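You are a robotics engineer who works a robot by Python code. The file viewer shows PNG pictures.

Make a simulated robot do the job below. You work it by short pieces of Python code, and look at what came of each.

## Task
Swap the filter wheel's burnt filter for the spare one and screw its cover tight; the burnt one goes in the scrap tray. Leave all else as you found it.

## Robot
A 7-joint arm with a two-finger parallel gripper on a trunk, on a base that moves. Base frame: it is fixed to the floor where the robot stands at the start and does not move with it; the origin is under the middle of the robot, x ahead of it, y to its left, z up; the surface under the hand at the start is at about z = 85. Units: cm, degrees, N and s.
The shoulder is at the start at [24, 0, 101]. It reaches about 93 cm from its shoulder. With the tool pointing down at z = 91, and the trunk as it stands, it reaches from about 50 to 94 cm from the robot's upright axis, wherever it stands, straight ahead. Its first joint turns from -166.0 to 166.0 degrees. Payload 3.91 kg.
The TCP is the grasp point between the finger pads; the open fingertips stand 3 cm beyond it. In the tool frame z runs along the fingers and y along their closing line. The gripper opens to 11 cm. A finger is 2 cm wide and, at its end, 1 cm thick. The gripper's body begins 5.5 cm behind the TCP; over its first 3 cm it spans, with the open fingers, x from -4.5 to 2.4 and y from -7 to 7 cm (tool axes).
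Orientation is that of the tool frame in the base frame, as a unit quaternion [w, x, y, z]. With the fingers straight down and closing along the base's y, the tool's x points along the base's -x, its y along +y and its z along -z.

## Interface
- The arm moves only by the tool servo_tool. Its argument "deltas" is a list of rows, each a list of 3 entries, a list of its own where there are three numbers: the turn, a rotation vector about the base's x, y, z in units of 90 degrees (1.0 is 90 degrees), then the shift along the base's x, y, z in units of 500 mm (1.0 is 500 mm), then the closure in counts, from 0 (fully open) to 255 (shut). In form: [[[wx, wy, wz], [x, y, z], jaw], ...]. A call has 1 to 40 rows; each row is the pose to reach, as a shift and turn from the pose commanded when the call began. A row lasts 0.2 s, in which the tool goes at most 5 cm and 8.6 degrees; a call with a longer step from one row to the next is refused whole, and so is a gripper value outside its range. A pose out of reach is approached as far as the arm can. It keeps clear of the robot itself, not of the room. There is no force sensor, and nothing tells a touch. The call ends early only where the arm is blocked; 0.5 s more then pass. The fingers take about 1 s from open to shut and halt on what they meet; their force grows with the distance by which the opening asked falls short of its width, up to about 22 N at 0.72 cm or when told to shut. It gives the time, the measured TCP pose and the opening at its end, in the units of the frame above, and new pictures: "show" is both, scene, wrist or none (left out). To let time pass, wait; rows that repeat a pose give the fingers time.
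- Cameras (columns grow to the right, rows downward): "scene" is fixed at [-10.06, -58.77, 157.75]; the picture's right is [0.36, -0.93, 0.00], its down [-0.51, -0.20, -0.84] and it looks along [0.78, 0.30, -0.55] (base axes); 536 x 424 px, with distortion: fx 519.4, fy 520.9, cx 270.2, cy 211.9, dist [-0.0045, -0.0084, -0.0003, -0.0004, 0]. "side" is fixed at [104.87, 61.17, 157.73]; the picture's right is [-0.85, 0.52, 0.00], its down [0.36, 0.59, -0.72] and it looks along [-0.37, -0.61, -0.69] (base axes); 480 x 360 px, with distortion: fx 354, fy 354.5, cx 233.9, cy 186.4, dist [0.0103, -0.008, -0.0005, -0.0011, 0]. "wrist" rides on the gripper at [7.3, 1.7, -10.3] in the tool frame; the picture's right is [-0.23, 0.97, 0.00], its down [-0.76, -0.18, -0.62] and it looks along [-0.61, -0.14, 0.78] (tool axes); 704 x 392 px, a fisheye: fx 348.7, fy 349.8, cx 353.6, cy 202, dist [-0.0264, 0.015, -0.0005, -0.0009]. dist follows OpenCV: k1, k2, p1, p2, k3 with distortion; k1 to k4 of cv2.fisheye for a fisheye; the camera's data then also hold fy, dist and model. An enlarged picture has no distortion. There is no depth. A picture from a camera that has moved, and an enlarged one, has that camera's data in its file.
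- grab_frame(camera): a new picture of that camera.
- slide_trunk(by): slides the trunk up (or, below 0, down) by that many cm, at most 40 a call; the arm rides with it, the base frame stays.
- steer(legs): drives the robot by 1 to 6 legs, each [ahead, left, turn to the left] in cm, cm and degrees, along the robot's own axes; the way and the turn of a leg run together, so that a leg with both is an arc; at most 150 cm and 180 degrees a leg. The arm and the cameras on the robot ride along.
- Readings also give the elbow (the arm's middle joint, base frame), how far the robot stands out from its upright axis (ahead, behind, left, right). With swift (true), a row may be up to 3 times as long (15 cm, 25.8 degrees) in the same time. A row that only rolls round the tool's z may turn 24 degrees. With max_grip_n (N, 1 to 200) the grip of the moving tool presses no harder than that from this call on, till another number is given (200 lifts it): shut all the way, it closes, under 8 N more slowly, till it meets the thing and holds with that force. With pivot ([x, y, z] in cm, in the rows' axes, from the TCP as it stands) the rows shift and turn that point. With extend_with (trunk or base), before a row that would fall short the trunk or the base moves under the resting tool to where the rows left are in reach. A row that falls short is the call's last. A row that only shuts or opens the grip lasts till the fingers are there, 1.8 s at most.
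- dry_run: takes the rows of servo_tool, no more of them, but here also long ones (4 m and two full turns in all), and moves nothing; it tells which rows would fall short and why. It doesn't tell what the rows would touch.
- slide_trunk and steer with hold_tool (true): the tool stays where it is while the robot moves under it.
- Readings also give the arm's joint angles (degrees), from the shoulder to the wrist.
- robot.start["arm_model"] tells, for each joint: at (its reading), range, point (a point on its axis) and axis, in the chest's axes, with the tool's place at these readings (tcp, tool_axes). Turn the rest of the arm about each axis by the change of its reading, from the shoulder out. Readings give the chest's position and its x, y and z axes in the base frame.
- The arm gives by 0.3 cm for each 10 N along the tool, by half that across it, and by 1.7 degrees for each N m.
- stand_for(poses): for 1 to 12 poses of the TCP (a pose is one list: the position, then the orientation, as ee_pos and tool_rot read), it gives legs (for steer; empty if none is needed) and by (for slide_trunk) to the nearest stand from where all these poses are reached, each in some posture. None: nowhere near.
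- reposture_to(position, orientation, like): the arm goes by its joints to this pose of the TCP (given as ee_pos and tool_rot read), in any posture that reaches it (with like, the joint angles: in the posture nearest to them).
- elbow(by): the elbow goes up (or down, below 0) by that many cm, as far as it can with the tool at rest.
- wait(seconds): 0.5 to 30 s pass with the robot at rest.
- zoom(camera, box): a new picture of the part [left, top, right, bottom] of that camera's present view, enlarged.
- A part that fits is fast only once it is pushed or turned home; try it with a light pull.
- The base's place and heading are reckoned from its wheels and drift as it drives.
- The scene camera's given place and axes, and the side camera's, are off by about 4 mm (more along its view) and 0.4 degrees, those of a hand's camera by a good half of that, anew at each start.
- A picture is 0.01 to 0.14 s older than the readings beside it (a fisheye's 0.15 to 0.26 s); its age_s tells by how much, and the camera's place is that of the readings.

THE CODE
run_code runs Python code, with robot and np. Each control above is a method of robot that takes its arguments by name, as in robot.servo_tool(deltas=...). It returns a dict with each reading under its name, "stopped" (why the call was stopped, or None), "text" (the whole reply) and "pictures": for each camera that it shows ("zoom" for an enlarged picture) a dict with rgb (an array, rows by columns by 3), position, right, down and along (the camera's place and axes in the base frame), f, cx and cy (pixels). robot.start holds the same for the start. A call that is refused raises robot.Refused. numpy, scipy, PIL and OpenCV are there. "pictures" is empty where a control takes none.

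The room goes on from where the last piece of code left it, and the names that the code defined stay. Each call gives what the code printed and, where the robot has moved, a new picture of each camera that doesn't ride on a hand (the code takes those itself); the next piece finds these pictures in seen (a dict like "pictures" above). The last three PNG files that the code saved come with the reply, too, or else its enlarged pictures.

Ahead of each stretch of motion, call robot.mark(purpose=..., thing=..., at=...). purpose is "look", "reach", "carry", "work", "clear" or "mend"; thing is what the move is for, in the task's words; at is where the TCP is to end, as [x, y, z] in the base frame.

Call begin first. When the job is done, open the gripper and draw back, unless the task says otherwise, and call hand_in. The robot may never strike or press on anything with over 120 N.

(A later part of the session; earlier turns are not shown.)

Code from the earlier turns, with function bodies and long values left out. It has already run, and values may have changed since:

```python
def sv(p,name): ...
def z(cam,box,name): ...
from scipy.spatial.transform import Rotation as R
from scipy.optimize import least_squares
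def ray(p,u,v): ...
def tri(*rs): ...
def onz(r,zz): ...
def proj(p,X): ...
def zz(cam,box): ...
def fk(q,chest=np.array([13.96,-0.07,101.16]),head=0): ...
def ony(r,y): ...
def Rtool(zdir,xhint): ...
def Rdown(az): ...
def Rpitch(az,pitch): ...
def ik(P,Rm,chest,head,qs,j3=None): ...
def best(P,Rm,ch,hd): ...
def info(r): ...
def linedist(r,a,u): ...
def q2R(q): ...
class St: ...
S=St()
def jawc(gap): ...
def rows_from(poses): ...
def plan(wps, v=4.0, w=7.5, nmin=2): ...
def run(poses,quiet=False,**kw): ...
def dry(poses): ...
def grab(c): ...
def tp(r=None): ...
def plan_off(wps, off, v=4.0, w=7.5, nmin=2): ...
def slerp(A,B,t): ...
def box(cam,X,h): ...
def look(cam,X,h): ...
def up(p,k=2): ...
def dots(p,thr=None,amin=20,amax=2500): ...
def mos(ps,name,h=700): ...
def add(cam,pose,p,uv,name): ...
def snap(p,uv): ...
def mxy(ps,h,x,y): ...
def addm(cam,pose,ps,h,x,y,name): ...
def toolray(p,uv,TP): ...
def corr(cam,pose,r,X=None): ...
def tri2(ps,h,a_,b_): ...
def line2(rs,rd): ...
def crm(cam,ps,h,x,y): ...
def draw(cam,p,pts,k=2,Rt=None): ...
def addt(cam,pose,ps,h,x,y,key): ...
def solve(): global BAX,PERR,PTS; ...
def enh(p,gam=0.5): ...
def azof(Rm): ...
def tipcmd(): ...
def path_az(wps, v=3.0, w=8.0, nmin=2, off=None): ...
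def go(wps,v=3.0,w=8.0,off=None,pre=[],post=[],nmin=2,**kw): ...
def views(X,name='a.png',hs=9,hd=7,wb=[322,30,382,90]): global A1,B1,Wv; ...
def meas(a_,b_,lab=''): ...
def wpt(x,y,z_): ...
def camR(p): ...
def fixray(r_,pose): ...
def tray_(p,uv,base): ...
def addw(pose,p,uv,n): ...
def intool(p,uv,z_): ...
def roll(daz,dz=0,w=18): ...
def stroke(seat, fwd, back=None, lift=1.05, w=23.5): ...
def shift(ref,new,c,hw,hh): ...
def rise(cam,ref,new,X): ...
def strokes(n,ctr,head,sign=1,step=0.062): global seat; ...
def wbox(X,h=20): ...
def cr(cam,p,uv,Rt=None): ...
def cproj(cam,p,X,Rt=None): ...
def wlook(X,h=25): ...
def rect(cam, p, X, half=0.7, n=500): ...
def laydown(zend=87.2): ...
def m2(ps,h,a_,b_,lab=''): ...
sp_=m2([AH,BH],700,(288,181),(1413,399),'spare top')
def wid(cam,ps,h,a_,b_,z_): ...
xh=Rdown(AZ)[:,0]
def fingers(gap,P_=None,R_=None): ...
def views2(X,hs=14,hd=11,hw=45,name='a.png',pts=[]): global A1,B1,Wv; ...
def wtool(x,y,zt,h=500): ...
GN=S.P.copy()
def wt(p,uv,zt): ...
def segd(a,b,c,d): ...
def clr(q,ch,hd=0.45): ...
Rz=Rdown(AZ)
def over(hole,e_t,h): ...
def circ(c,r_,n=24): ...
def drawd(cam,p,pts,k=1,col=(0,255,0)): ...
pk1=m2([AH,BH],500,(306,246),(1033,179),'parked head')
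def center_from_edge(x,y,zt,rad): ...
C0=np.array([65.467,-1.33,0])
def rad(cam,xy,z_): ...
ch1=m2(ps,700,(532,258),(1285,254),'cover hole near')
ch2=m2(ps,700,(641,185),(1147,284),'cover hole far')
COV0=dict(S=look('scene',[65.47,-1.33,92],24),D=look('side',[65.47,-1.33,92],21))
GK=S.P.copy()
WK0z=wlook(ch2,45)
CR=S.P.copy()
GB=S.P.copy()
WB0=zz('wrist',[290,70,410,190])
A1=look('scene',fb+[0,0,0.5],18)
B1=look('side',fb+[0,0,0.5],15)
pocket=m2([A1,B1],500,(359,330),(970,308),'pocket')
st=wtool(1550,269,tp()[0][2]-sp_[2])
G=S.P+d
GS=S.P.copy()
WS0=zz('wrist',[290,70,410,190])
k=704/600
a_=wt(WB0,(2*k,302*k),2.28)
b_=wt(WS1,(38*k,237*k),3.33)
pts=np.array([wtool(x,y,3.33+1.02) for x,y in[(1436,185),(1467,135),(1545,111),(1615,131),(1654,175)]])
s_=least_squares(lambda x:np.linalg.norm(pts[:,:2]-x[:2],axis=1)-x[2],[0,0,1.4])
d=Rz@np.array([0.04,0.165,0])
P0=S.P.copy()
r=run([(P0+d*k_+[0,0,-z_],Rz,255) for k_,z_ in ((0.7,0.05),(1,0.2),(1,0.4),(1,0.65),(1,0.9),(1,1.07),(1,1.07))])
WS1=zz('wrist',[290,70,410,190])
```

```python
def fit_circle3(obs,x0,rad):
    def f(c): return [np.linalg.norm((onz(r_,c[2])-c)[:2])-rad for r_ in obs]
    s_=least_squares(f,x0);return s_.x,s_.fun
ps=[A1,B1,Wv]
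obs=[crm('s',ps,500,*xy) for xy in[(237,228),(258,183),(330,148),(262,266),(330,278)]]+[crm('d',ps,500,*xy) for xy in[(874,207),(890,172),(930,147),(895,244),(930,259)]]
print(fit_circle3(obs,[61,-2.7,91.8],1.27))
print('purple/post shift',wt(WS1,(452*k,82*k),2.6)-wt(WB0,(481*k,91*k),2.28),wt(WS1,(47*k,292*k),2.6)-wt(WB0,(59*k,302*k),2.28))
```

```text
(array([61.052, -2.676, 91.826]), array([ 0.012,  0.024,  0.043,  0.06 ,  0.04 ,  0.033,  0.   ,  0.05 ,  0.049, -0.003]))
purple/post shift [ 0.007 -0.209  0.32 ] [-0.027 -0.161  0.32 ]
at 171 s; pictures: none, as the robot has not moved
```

```python
robot.mark(purpose='mend',thing='spare filter',at=list(map(float,GB)))
d=Rz@np.array([-0.01,-0.13,0]);P0=S.P.copy()
r=run([(P0+d*k_+[0,0,z_],Rz,255) for k_,z_ in ((0.3,0.3),(1,0.35),(1,0.2),(1,0.05),(1,0),(1,0))])
WS1=zz('wrist',[290,70,410,190]);mos([WB0,WS1],'b.png',600)
views2(pocket+[0,0,0.6],hw=60,hs=14,hd=12)
```

```text
t 172.5 pos [61.11, -2.52, 93.8] rot [-0.001, 0.993, -0.117, -0.001] gap 2.49 stop None
  q [-12.2, 101.5, 95.9, 112.4, 81.5, 80.4, -86.0] elbow [63.12, 33.02, 119.82] chest [18.03, 29.35, 112.97] base [4.12, 29.44, -0.5]
  err [0.016 0.086 0.17 ] [ 0.127  0.1   -0.017]
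at 173 s; pictures: scene, side, b.png, a.png
```

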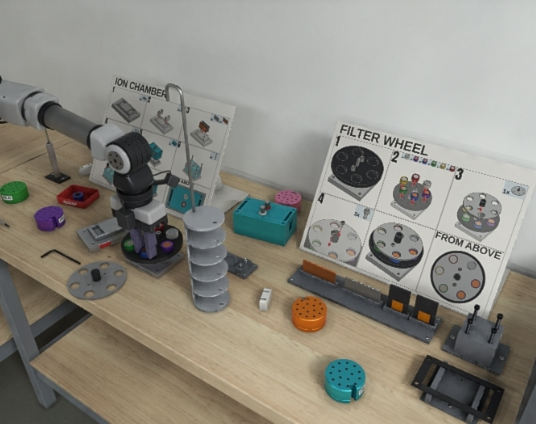

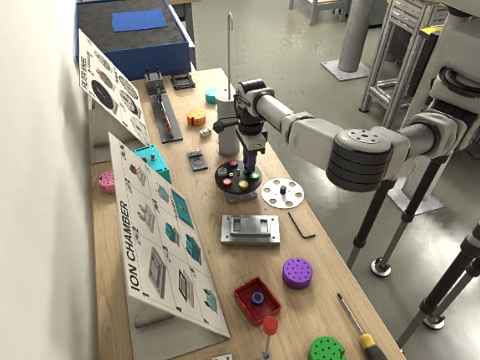

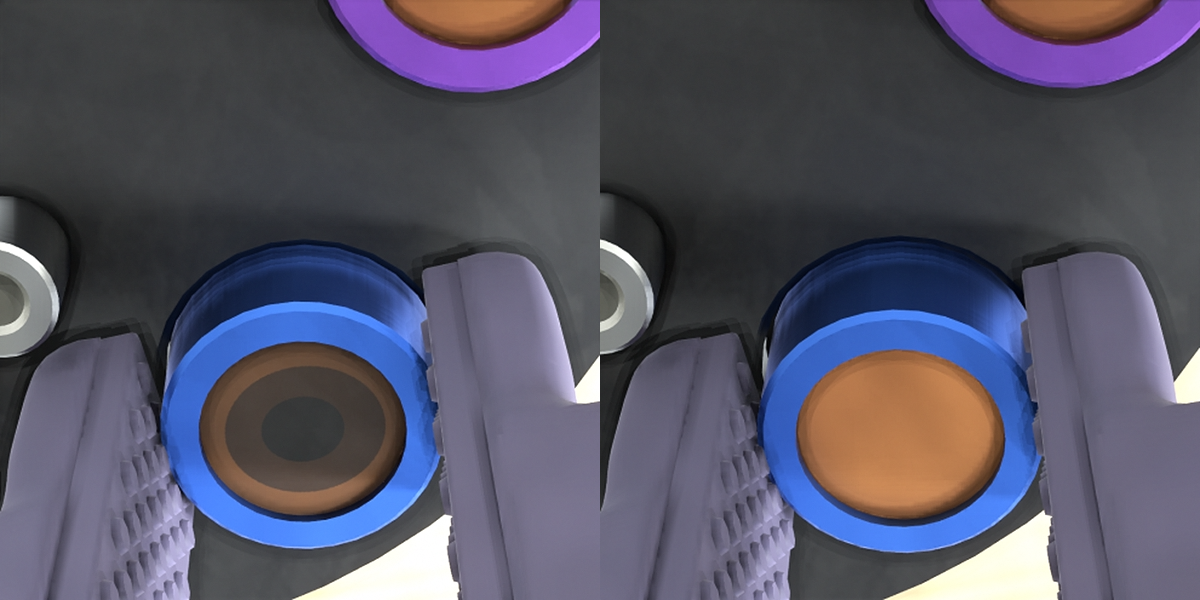

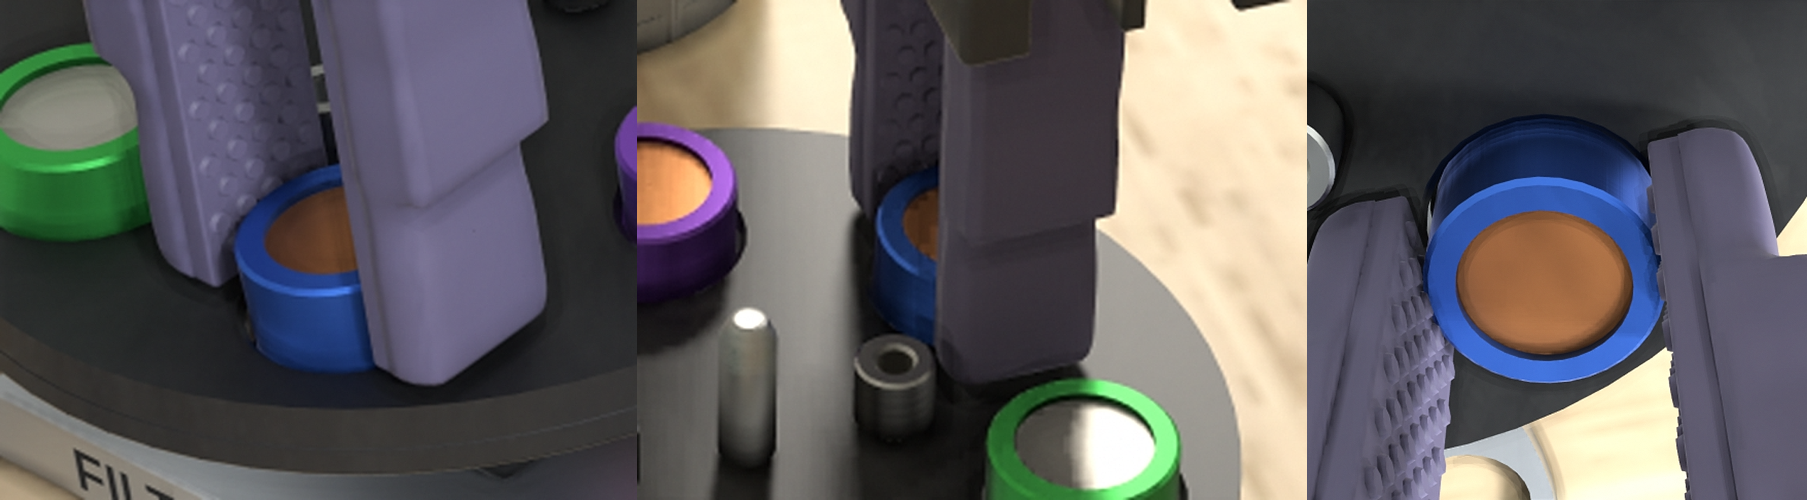

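```python
P0=S.P.copy()
robot.mark(purpose='clear',thing='spare filter',at=list(map(float,P0+[0,0,2.5])))
r=run([(P0,Rz,jawc(3.2))])
robot.mark(purpose='reach',thing='cover (by its knob)',at=list(map(float,CR)))
pl=plan([(P0+[0,0,2.0],Rz,jawc(3.2)),([57.8,3,96.0],Rz,jawc(3.2)),(CR+[0.2,-0.2,3.8],Rz,jawc(3.2)),(CR+[0,0,0.7],Rz,jawc(3.2))],v=2.8)
r=run(pl+[pl[-1]]*2)
AF2=look('scene',[65.4,-1.3,91],27);BF2=look('side',[65.4,-1.3,91],24);mos([AF2,BF2],'b.png',700)
kc=np.array([55.33,6.87,87.5])
views2(kc-[0,0,0.8],pts=fingers(3.2),hw=55)
```

```text
t 173.6 pos [61.01, -2.47, 93.65] rot [-0.001, 0.993, -0.117, -0.001] gap 3.53 stop None
  q [-12.2, 101.4, 96.0, 112.4, 81.6, 80.4, -85.9] elbow [63.12, 33.02, 119.82] chest [18.04, 29.35, 112.97] base [4.12, 29.44, -0.5]
  err [-0.084  0.136  0.02 ] [ 0.127  0.1   -0.017]
t 176.0 pos [55.36, 7.0, 89.33] rot [-0.001, 0.993, -0.117, -0.001] gap 3.2 stop None
  q [-25.8, 100.3, 100.2, 132.5, 89.2, 75.7, -92.7] elbow [61.75, 41.51, 118.84] chest [18.07, 29.43, 113.0] base [4.12, 29.44, -0.5]
  err [0.06 0.05 0.06] [ 0.127  0.1   -0.017]
at 176 s; pictures: scene, side, b.png, a.png
```

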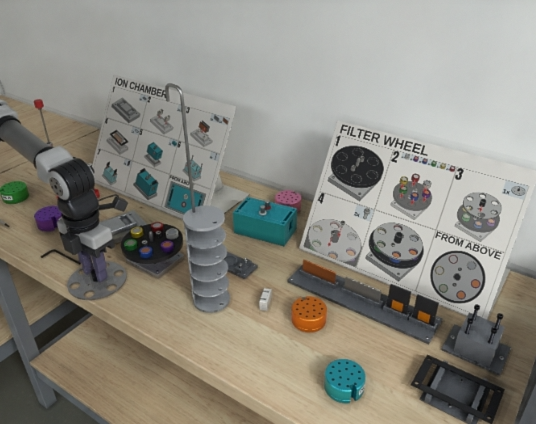

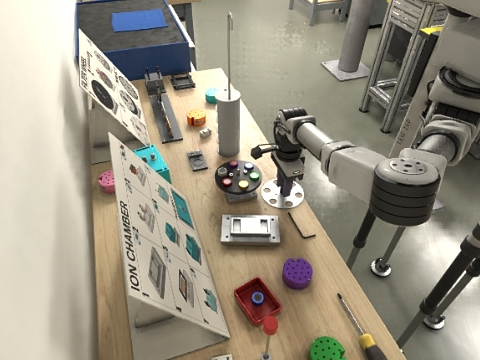

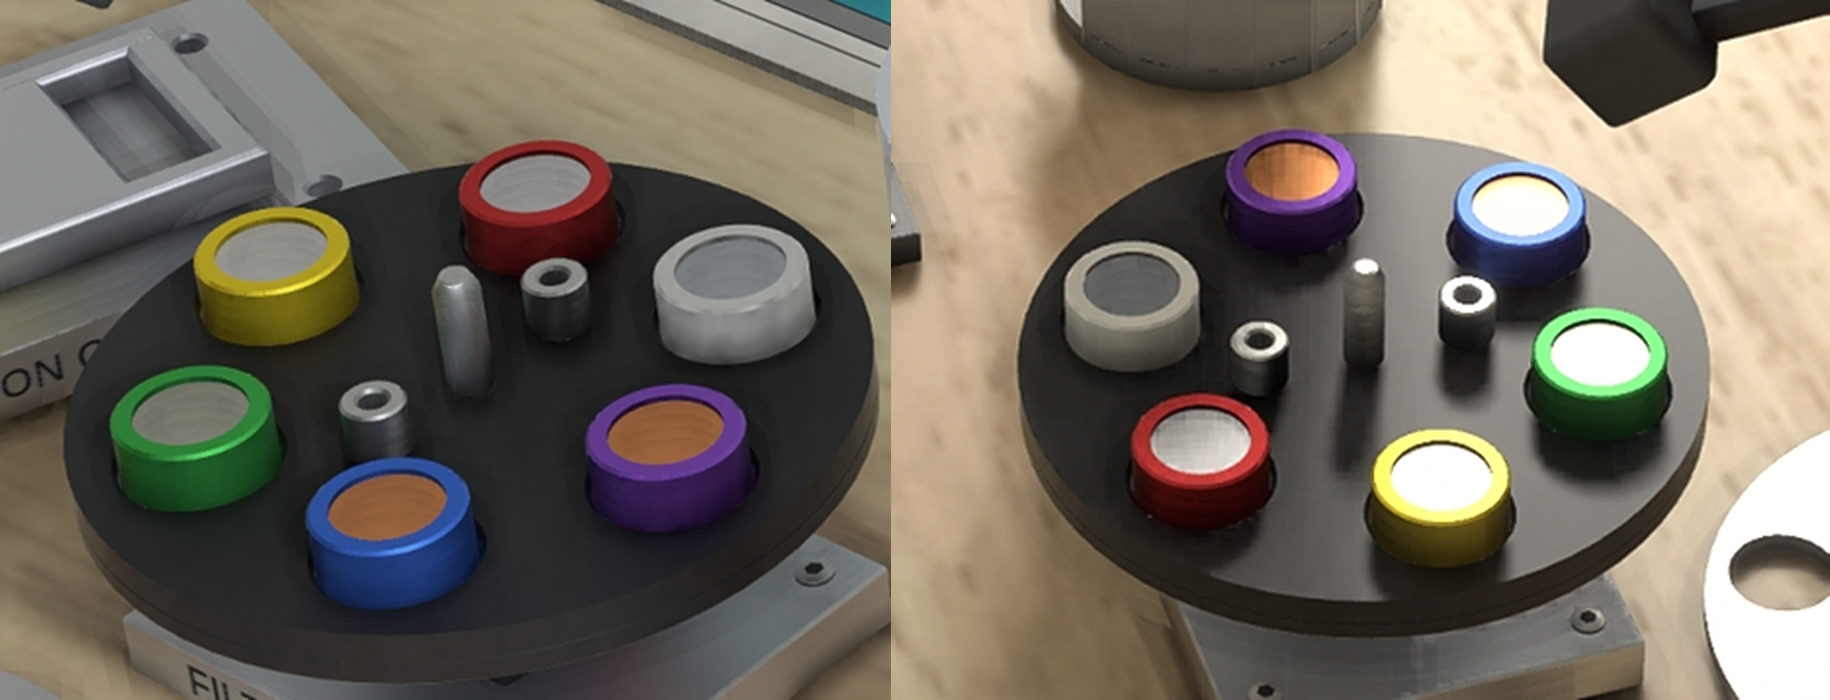

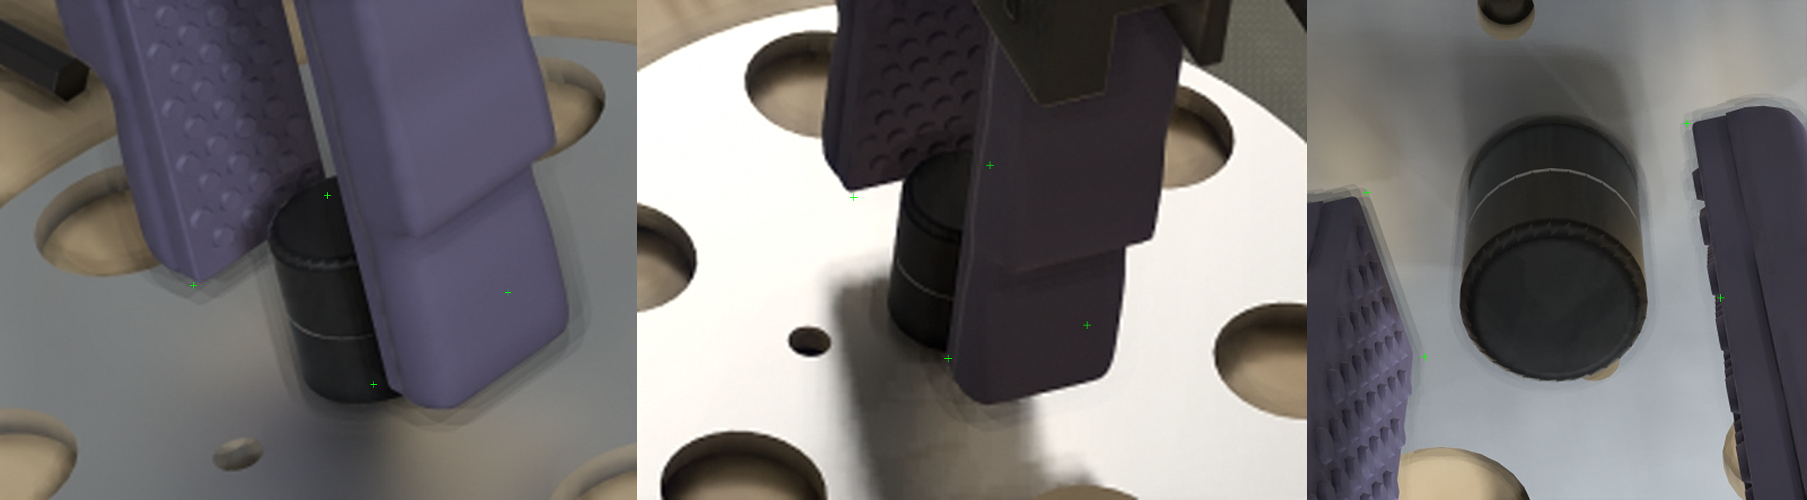

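```python
st=wtool(1554,307,tp()[0][2]-87.49+0.05);print('knob in tool',st)
d=Rz@np.array([st[0],st[1]+0.03,0]);G=S.P+d;G[2]=88.66
r=run([(S.P+d*0.7+[0,0,-0.35],Rz,jawc(2.9)),(G,Rz,jawc(2.6)),(G,Rz,255)],max_grip_n=200)
WK1=zz('wrist',[270,40,430,200])
robot.mark(purpose='carry',thing='cover',at=list(map(float,GK)))
pl=[(G+[0,0,z_],Rz,255) for z_ in (0.2,0.8)];S_P=S.P.copy();S.P=G+[0,0,0.8]
pl+=plan([(G+[0,0,7.5],Rz,255),([58.3,4.5,98.6],Rz,255),(GK+[-0.6,0.5,3.1],Rz,255),(GK+[0,0,1.7],Rz,255)],v=3.0);S.P=S_P
r=run(pl+[pl[-1]]*2)
COV1=dict(S=look('scene',[65.47,-1.33,92],24),D=look('side',[65.47,-1.33,92],21))
mos([COV1['S'],COV1['D']],'a.png',700);mos([COV0['S'],COV0['D']],'b.png',700)
```

```text
knob in tool [-0.045  0.056  1.89 ]
t 177.4 pos [55.29, 6.96, 88.67] rot [-0.001, 0.993, -0.117, -0.001] gap 1.76 stop None
  q [-25.5, 99.8, 101.1, 132.5, 90.1, 75.3, -93.1] elbow [61.61, 41.14, 118.47] chest [18.07, 29.43, 113.0] base [4.12, 29.44, -0.5]
  err [0.054 0.083 0.01 ] [ 0.127  0.1   -0.017]
t 180.3 pos [65.61, -1.31, 97.03] rot [-0.001, 0.993, -0.117, -0.001] gap 1.71 stop None
  q [-14.8, 103.1, 93.0, 106.7, 78.2, 83.7, -77.9] elbow [62.92, 34.61, 120.77] chest [18.08, 29.43, 112.95] base [4.12, 29.44, -0.5]
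  err [ 0.086 -0.052  0.03 ] [ 0.127  0.1   -0.017]
at 180 s; pictures: scene, side, a.png, b.png
```

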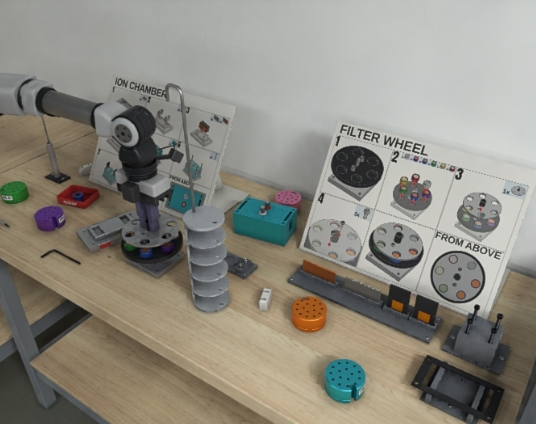

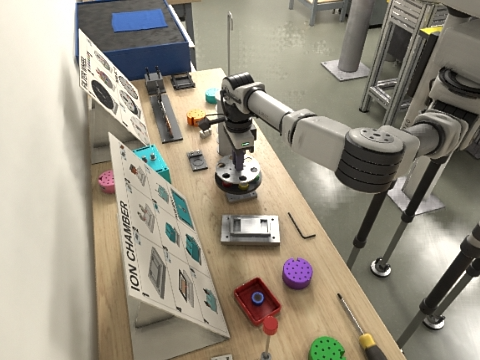

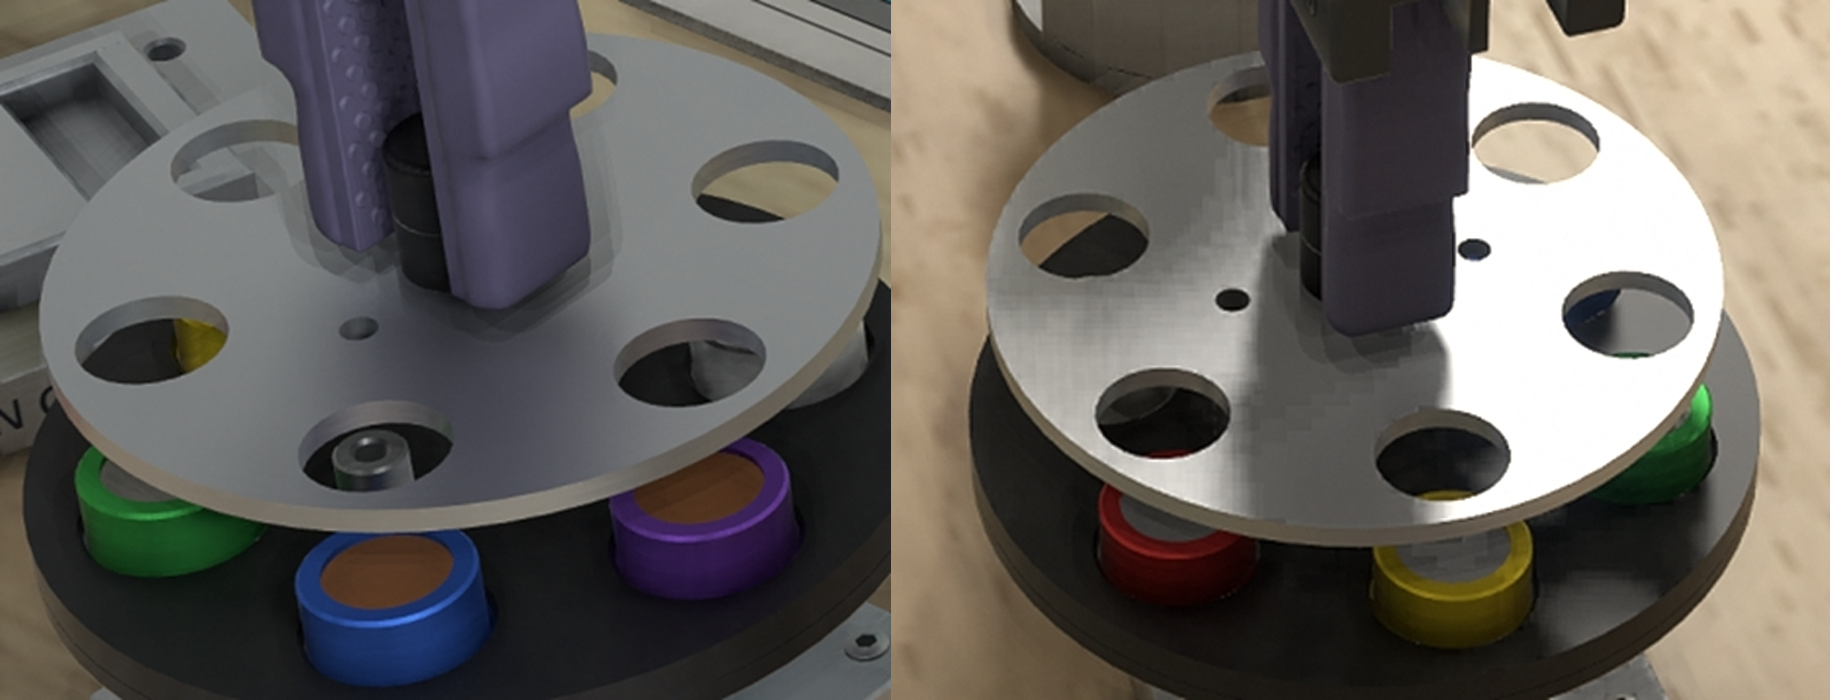

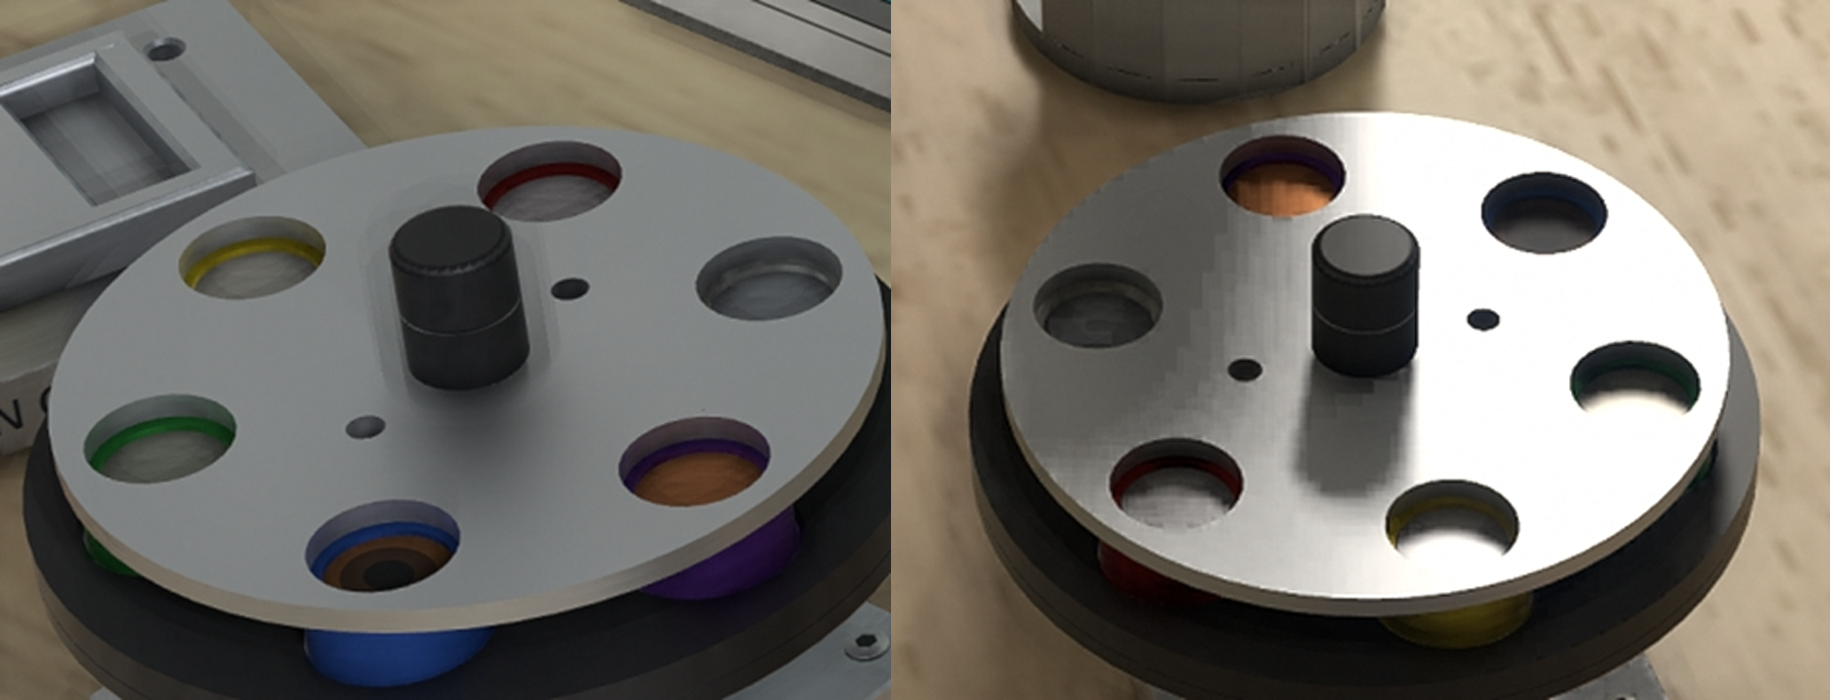

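```python
old={'near':((365,427),(1483,319)),'green':((160,439),(1635,384)),'blue':((383,545),(1544,212)),'white':((769,278),(1098,305))}
new={'near':((358,328),(1474,249)),'green':((152,340),(1628,314)),'blue':((376,446),(1536,143)),'white':((765,182),(1084,235))}
O=np.array([tri2([COV0['S'],COV0['D']],700,*v)[0] for v in old.values()]);N=np.array([tri2([COV1['S'],COV1['D']],700,*v)[0] for v in new.values()])
print(O);print(N-O)
def rigid(O,N):
    def f(x): return ((R.from_rotvec([0,0,x[3]]).apply(O-C0)+C0+x[:3])-N).ravel()
    s_=least_squares(f,[0,0,0,0]);return s_.x*[1,1,1,57.3]
print(rigid(O,N))
```

```text
[[63.424 -0.809 91.917]
 [62.137  1.86  91.904]
 [61.049 -2.599 91.915]
 [68.783 -4.473 91.934]]
[[ 0.209 -0.014  1.642]
 [ 0.207 -0.017  1.64 ]
 [ 0.206 -0.014  1.62 ]
 [ 0.202 -0.025  1.628]]
[ 0.206 -0.019  1.632 -0.067]
at 180 s; pictures: none, as the robot has not moved
```

```python
d=np.array([-0.2,0.02,0]);P0=S.P.copy()
r=run([(P0+d*k_+[0,0,-z_],Rz,255) for k_,z_ in ((0.7,0.02),(1,0.12),(1,0.3),(1,0.55),(1,0.85),(1,1.15),(1,1.42),(1,1.6),(1,1.66),(1,1.66))])
COV1=dict(S=look('scene',[65.47,-1.33,92],24),D=look('side',[65.47,-1.33,92],21))
mos([COV1['S'],COV1['D']],'a.png',700)
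WK2=wlook(ch2,45);mos([WK0z,WK2],'b.png',600)
```

```text
t 182.4 pos [65.3, -1.4, 95.52] rot [-0.001, 0.993, -0.117, -0.001] gap 1.71 stop None
  q [-14.6, 102.1, 94.4, 107.3, 79.6, 82.4, -78.5] elbow [63.35, 34.61, 120.35] chest [18.08, 29.43, 112.95] base [4.12, 29.44, -0.5]
  err [-0.024 -0.162  0.18 ] [ 0.127  0.1   -0.017]
at 182 s; pictures: scene, side, a.png, b.png
```

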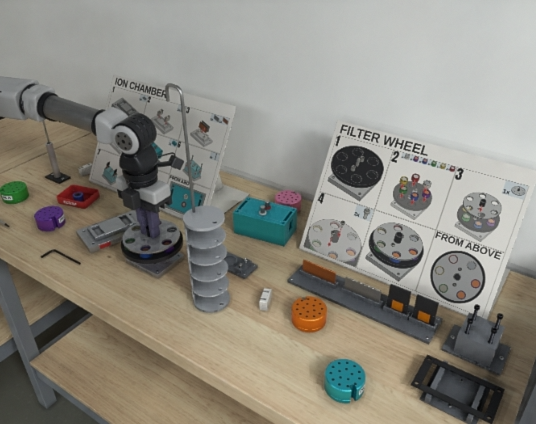

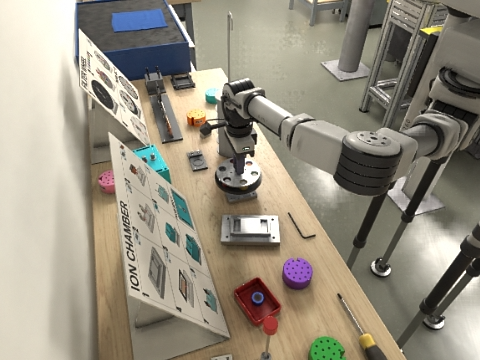

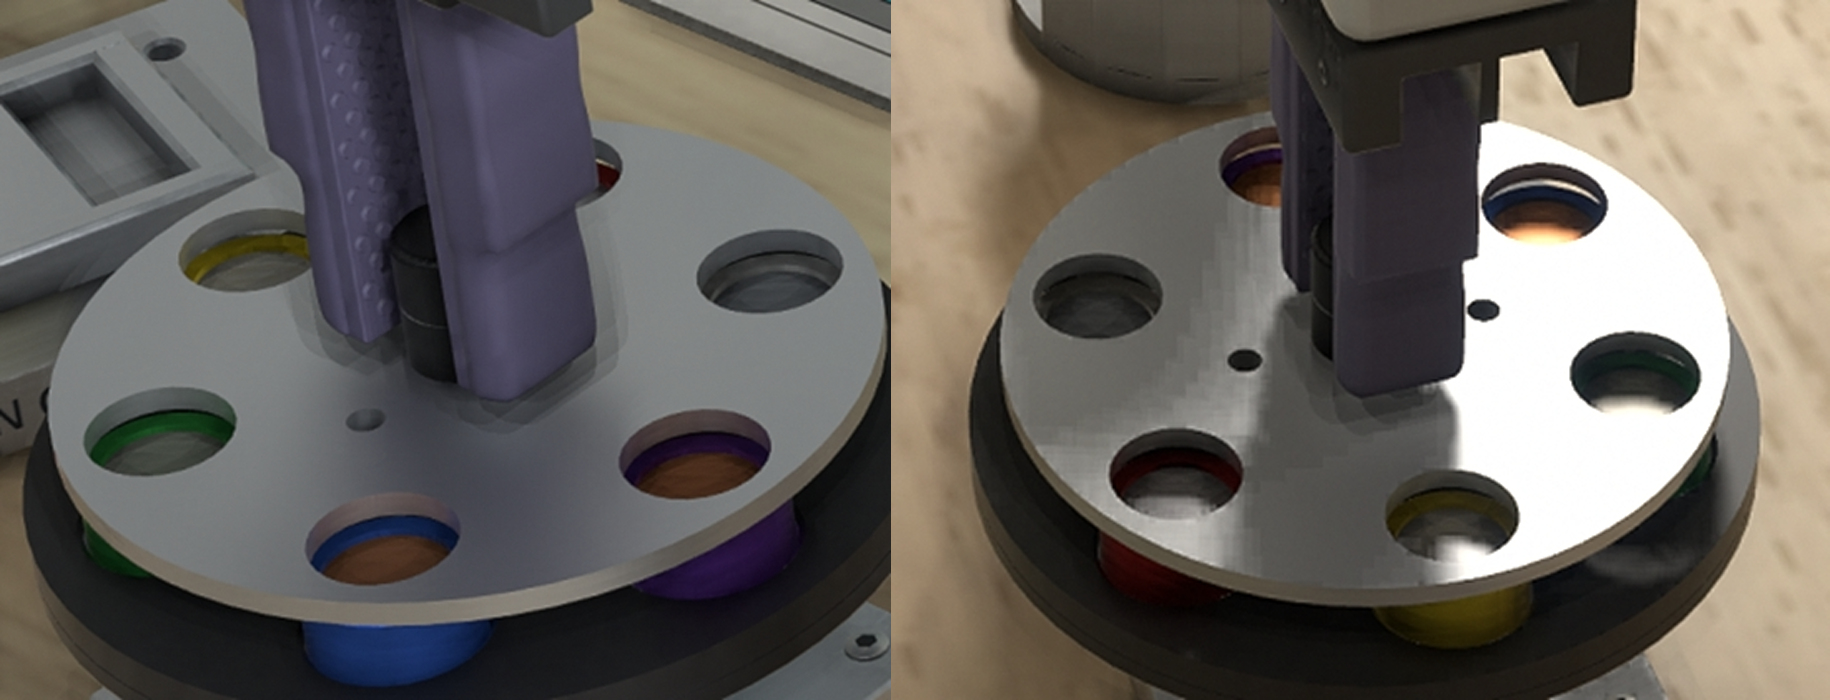

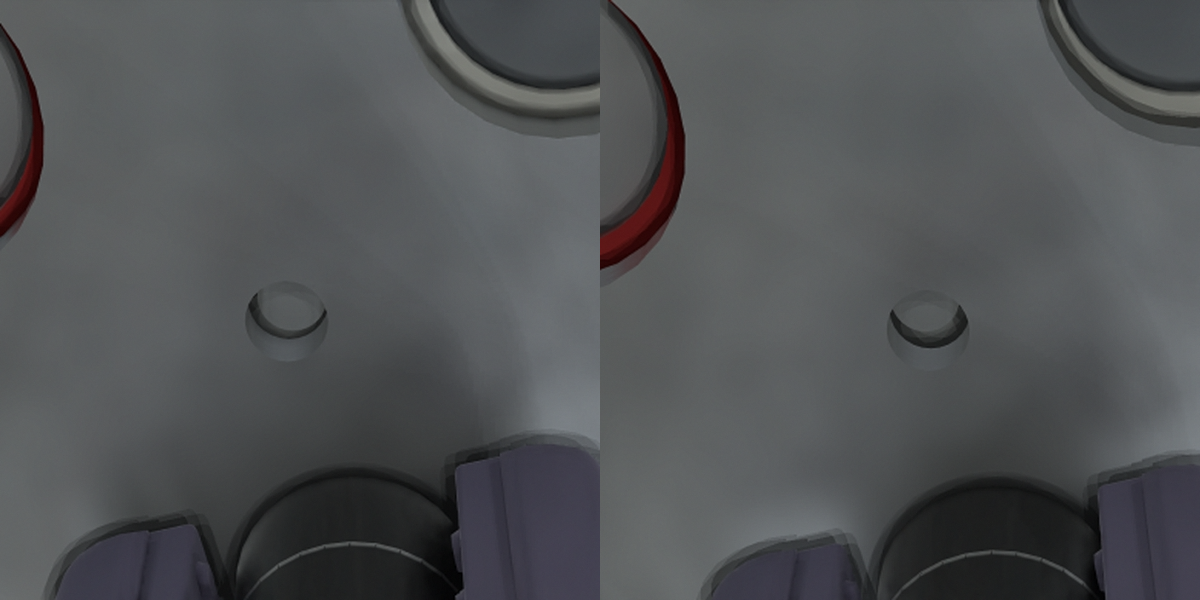

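```python
P0=S.P.copy()
r=run([(P0+[0,0.02,-z_],Rz,255) for z_ in (0.1,0.22,0.22)])
COV1=dict(S=look('scene',[65.47,-1.33,92],24),D=look('side',[65.47,-1.33,92],21))
def covshift():
    out=[]
    for n,(a_,b_) in old.items():
        p0,uv0=mxy([COV0['S'],COV0['D']],700,*a_);p1,uv1=mxy([COV0['S'],COV0['D']],700,*b_)
        if n in('near',):
            d0,_=shift(COV0['S'],COV1['S'],uv0,18,(14,14));d1,_=shift(COV0['D'],COV1['D'],uv1,14,(12,12))
            out.append(tri(cr('s',COV1['S'],np.array(uv0)+d0),cr('d',COV1['D'],np.array(uv1)+d1))[0]-tri(cr('s',COV0['S'],uv0),cr('d',COV0['D'],uv1))[0])
    return out
print(covshift());mos([COV1['S'],COV1['D']],'a.png',700)
```

```text
t 183.1 pos [65.31, -1.23, 95.32] rot [-0.001, 0.993, -0.117, -0.001] gap 1.71 stop None
  q [-14.7, 102.0, 94.5, 107.4, 79.8, 82.3, -78.6] elbow [63.17, 34.55, 119.89] chest [18.06, 29.44, 112.96] base [4.12, 29.44, -0.5]
  err [-0.014 -0.012  0.2  ] [ 0.127  0.1   -0.017]
[array([-0.06 ,  0.006, -0.001])]
at 183 s; pictures: scene, side, a.png
```

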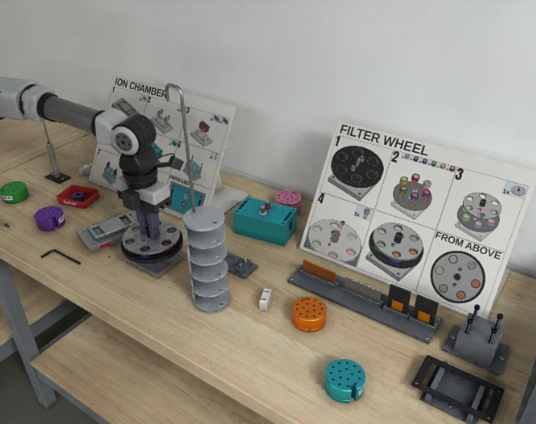

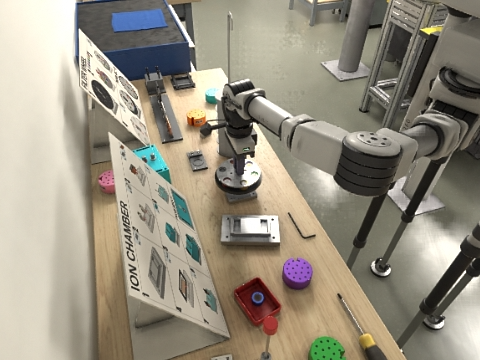

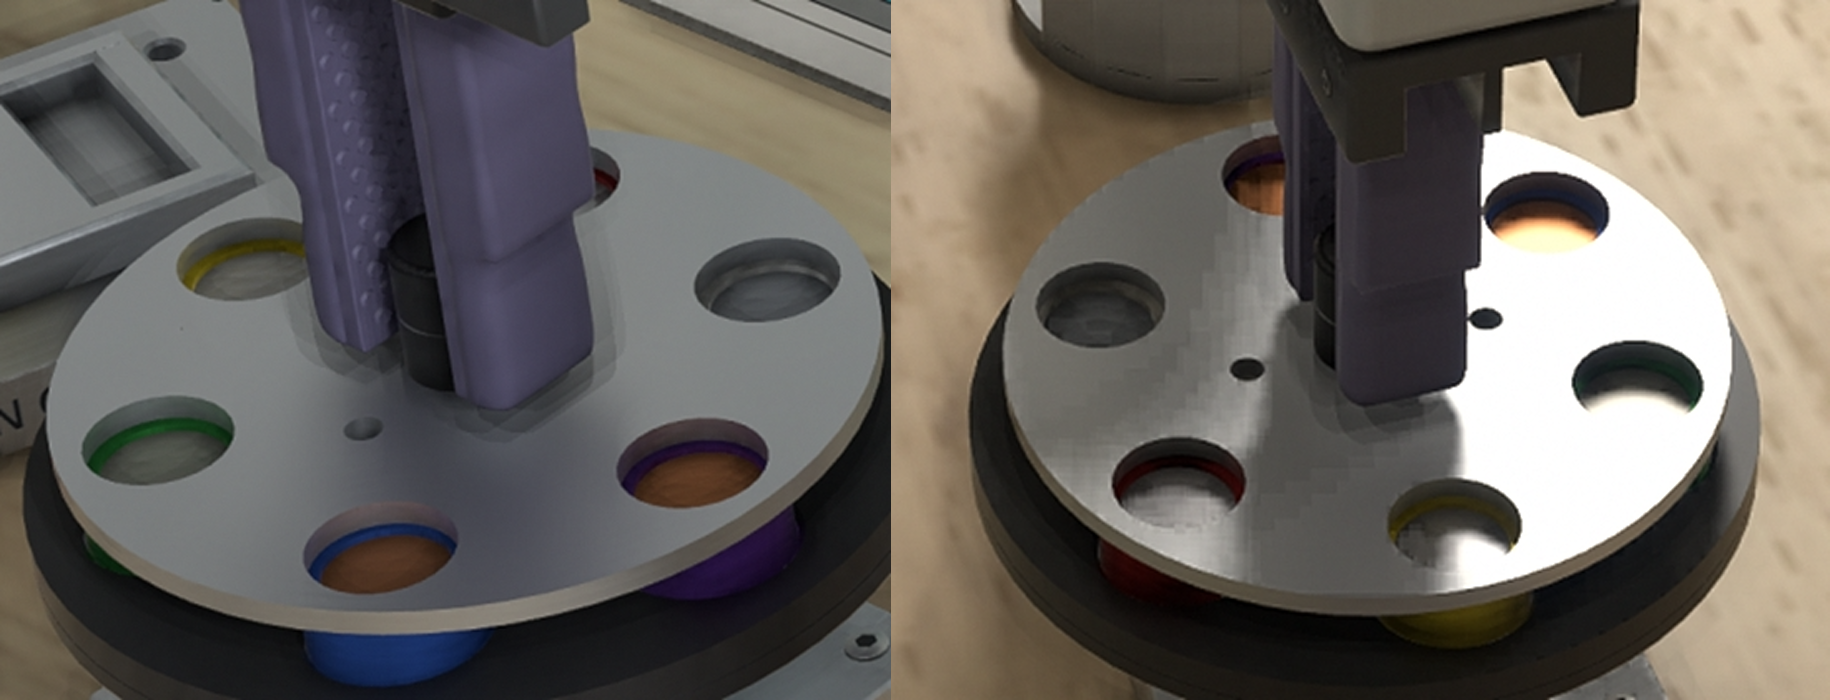

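```python
P0=S.P.copy()
r=run([(P0+[0.03,0,0.04],Rz,255),(P0+[0.055,0,0.05],Rz,255),(P0+[0.055,0,0.05],Rz,255)])
COV1=dict(S=look('scene',[65.47,-1.33,92],24),D=look('side',[65.47,-1.33,92],21))
print(covshift());mos([COV1['S'],COV1['D']],'a.png',700)
```

```text
t 183.8 pos [65.34, -1.22, 95.32] rot [-0.001, 0.993, -0.117, -0.001] gap 1.71 stop None
  q [-14.7, 102.0, 94.6, 107.4, 79.7, 82.3, -78.5] elbow [63.17, 34.55, 119.89] chest [18.04, 29.44, 112.96] base [4.12, 29.44, -0.5]
  err [-0.039 -0.002  0.15 ] [ 0.127  0.1   -0.017]
[array([-0.025,  0.022, -0.002])]
at 184 s; pictures: scene, side, a.png
```

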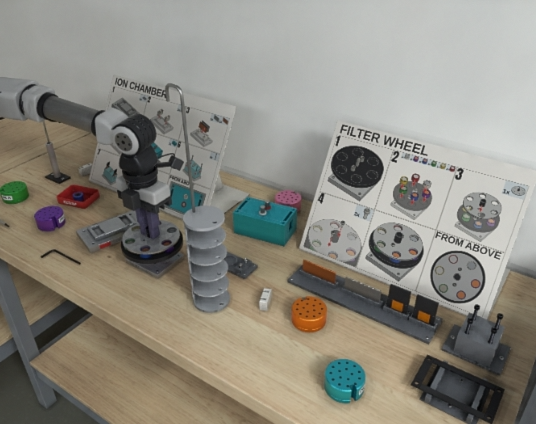

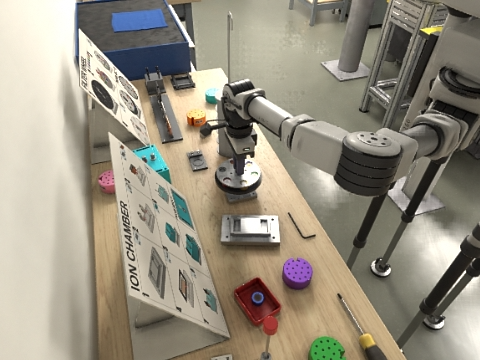

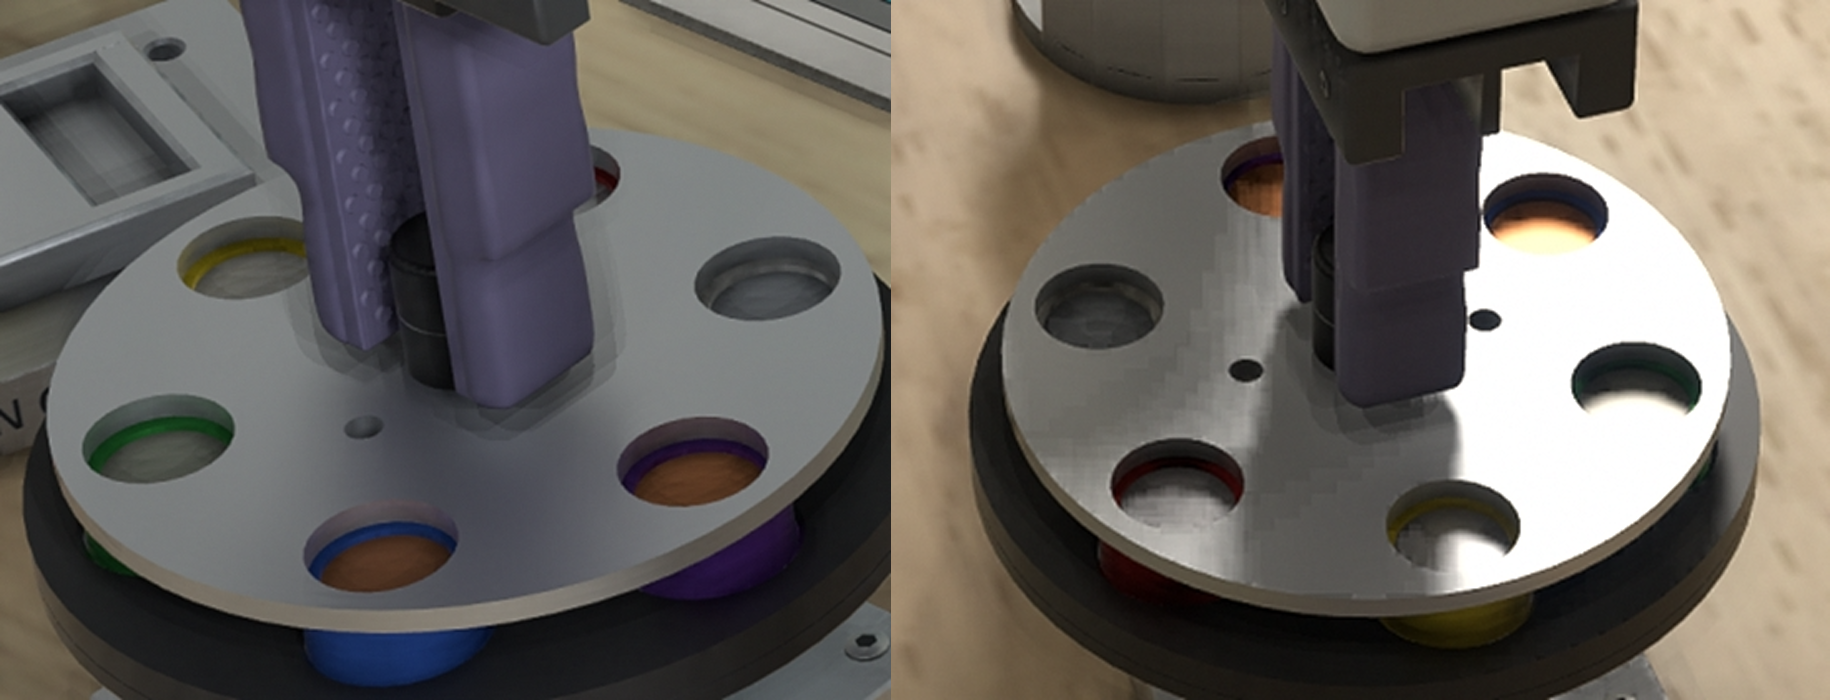

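```python
P0=S.P.copy()
robot.mark(purpose='clear',thing='cover',at=list(map(float,P0+[0,0,2.8])))
r=run([(P0,Rz,jawc(3.0))])
G=pk1-0.2*xh+np.array([0.0,0.07,0]);G[2]=89.68
robot.mark(purpose='reach',thing='first parked screw',at=list(map(float,G)))
pl=plan([(P0+[0.05,-0.1,2.6],Rz,jawc(3.0)),([68.4,-6.5,98.4],Rz,jawc(2.4)),([69.0,-16,95.3],Rz,jawc(2.0)),(G+[0.1,0.2,2.4],Rz,jawc(2.0)),(G+[0,0,1.0],Rz,jawc(2.0))],v=3.4)
r=run(pl+[pl[-1]]*2)
views2(pk1,pts=fingers(2.0)+[pk1])
COV1=dict(S=look('scene',[65.47,-1.33,92],24),D=look('side',[65.47,-1.33,92],21));print(covshift());mos([COV1['S'],COV1['D']],'b.png',500)
```

```text
t 184.6 pos [65.28, -1.15, 95.17] rot [-0.001, 0.993, -0.117, -0.001] gap 3.05 stop None
  q [-14.7, 101.9, 94.6, 107.4, 79.8, 82.2, -78.5] elbow [63.17, 34.55, 119.89] chest [18.07, 29.44, 112.95] base [4.12, 29.44, -0.5]
  err [-0.099  0.068  0.   ] [ 0.127  0.1   -0.017]
t 187.2 pos [68.2, -20.61, 90.75] rot [0.0, 0.993, -0.115, 0.001] gap 2.02 stop None
  q [18.2, 94.9, 100.3, 66.5, 81.5, 82.5, -70.8] elbow [61.03, 14.41, 115.46] chest [18.07, 29.44, 112.95] base [4.12, 29.44, -0.5]
  err [-0.086  0.144  0.07 ] [-0.013 -0.114  0.211]
[array([-0.003,  0.026,  0.002])]
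at 187 s; pictures: scene, side, a.png, b.png
```

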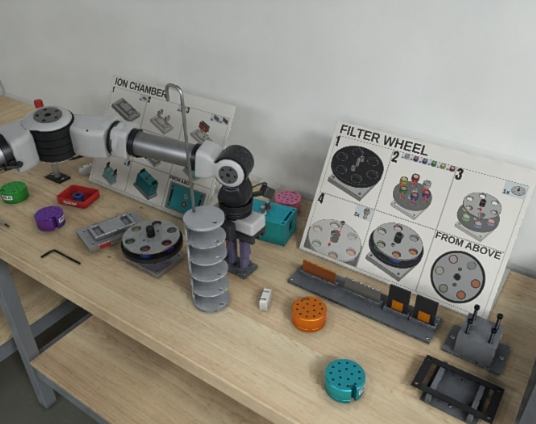

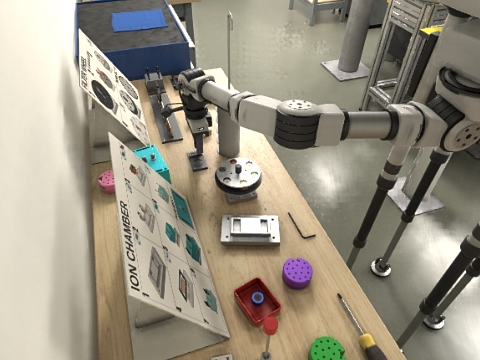

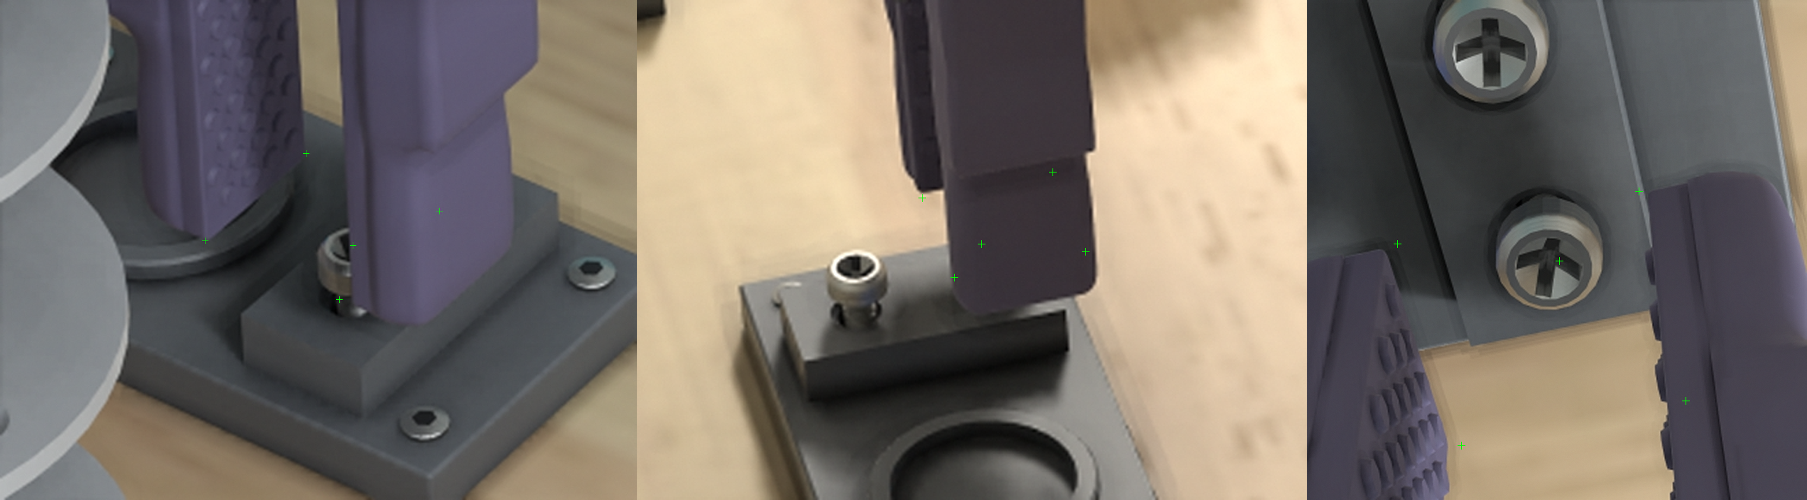

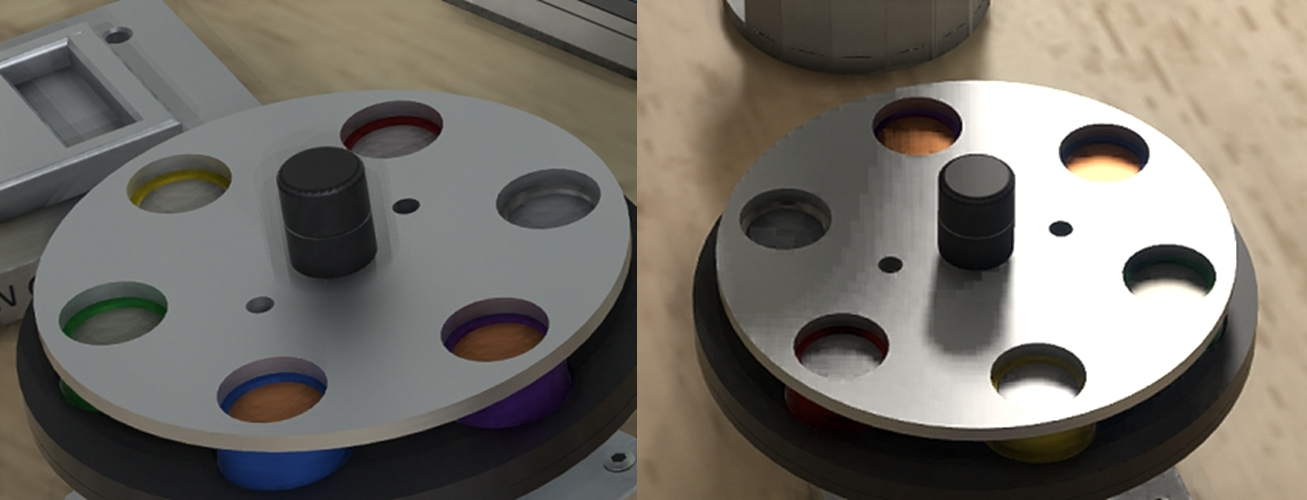

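```python
st=wtool(1549,269,3.47);print('screw in tool',st)
d=Rz@np.array([st[0]-0.22,st[1]+0.03,0]);G=S.P+d;G[2]=89.68
r=run([(S.P+d*0.8+[0,0,-0.3],Rz,jawc(1.9)),(G+[0,0,0.25],Rz,jawc(1.7)),(G,Rz,jawc(1.6)),(G,Rz,255)],max_grip_n=10)
WP=zz('wrist',[315,100,385,170])
if 0.7<r['finger_gap']<1.0:
    robot.mark(purpose='carry',thing='first screw',at=list(map(float,GN)))
    HN=GN+[-0.12,0.0,1.25]
    pl=[(G+[0,0,z_],Rz,255) for z_ in (0.15,0.5,1.1)];S_P=S.P.copy();S.P=G+[0,0,1.1]
    pl+=plan([(G+[0.3,1.0,4],Rz,255),([68.9,-13,97.5],Rz,255),([67.3,-6,99.2],Rz,255),(HN+[0.3,-0.6,2.7],Rz,255),(HN,Rz,255)],v=3.2);S.P=S_P
    r=run(pl+[pl[-1]]*3)
    views2(ch1+[0,0,0.3],hw=40)
    WP2=zz('wrist',[315,100,385,170]);mos([WP,WP2],'b.png',700)
```

```text
screw in tool [0.252 0.088 3.47 ]
t 189.0 pos [68.22, -20.88, 89.77] rot [0.0, 0.993, -0.116, 0.001] gap 0.85 stop None
  q [18.6, 94.1, 100.8, 65.7, 81.9, 81.9, -70.5] elbow [61.08, 14.35, 114.99] chest [18.07, 29.43, 112.95] base [4.12, 29.44, -0.5]
  err [-0.069 -0.004  0.09 ] [-0.013 -0.114  0.097]
t 192.5 pos [63.21, -0.74, 96.25] rot [0.0, 0.993, -0.115, 0.001] gap 0.85 stop None
  q [-15.9, 102.7, 93.2, 111.6, 79.4, 82.4, -81.7] elbow [63.11, 35.24, 121.04] chest [18.05, 29.41, 113.27] base [4.12, 29.44, -0.5]
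  err [-0.083 -0.053  0.   ] [-0.013 -0.114  0.211]
at 193 s; pictures: scene, side, a.png, b.png
```

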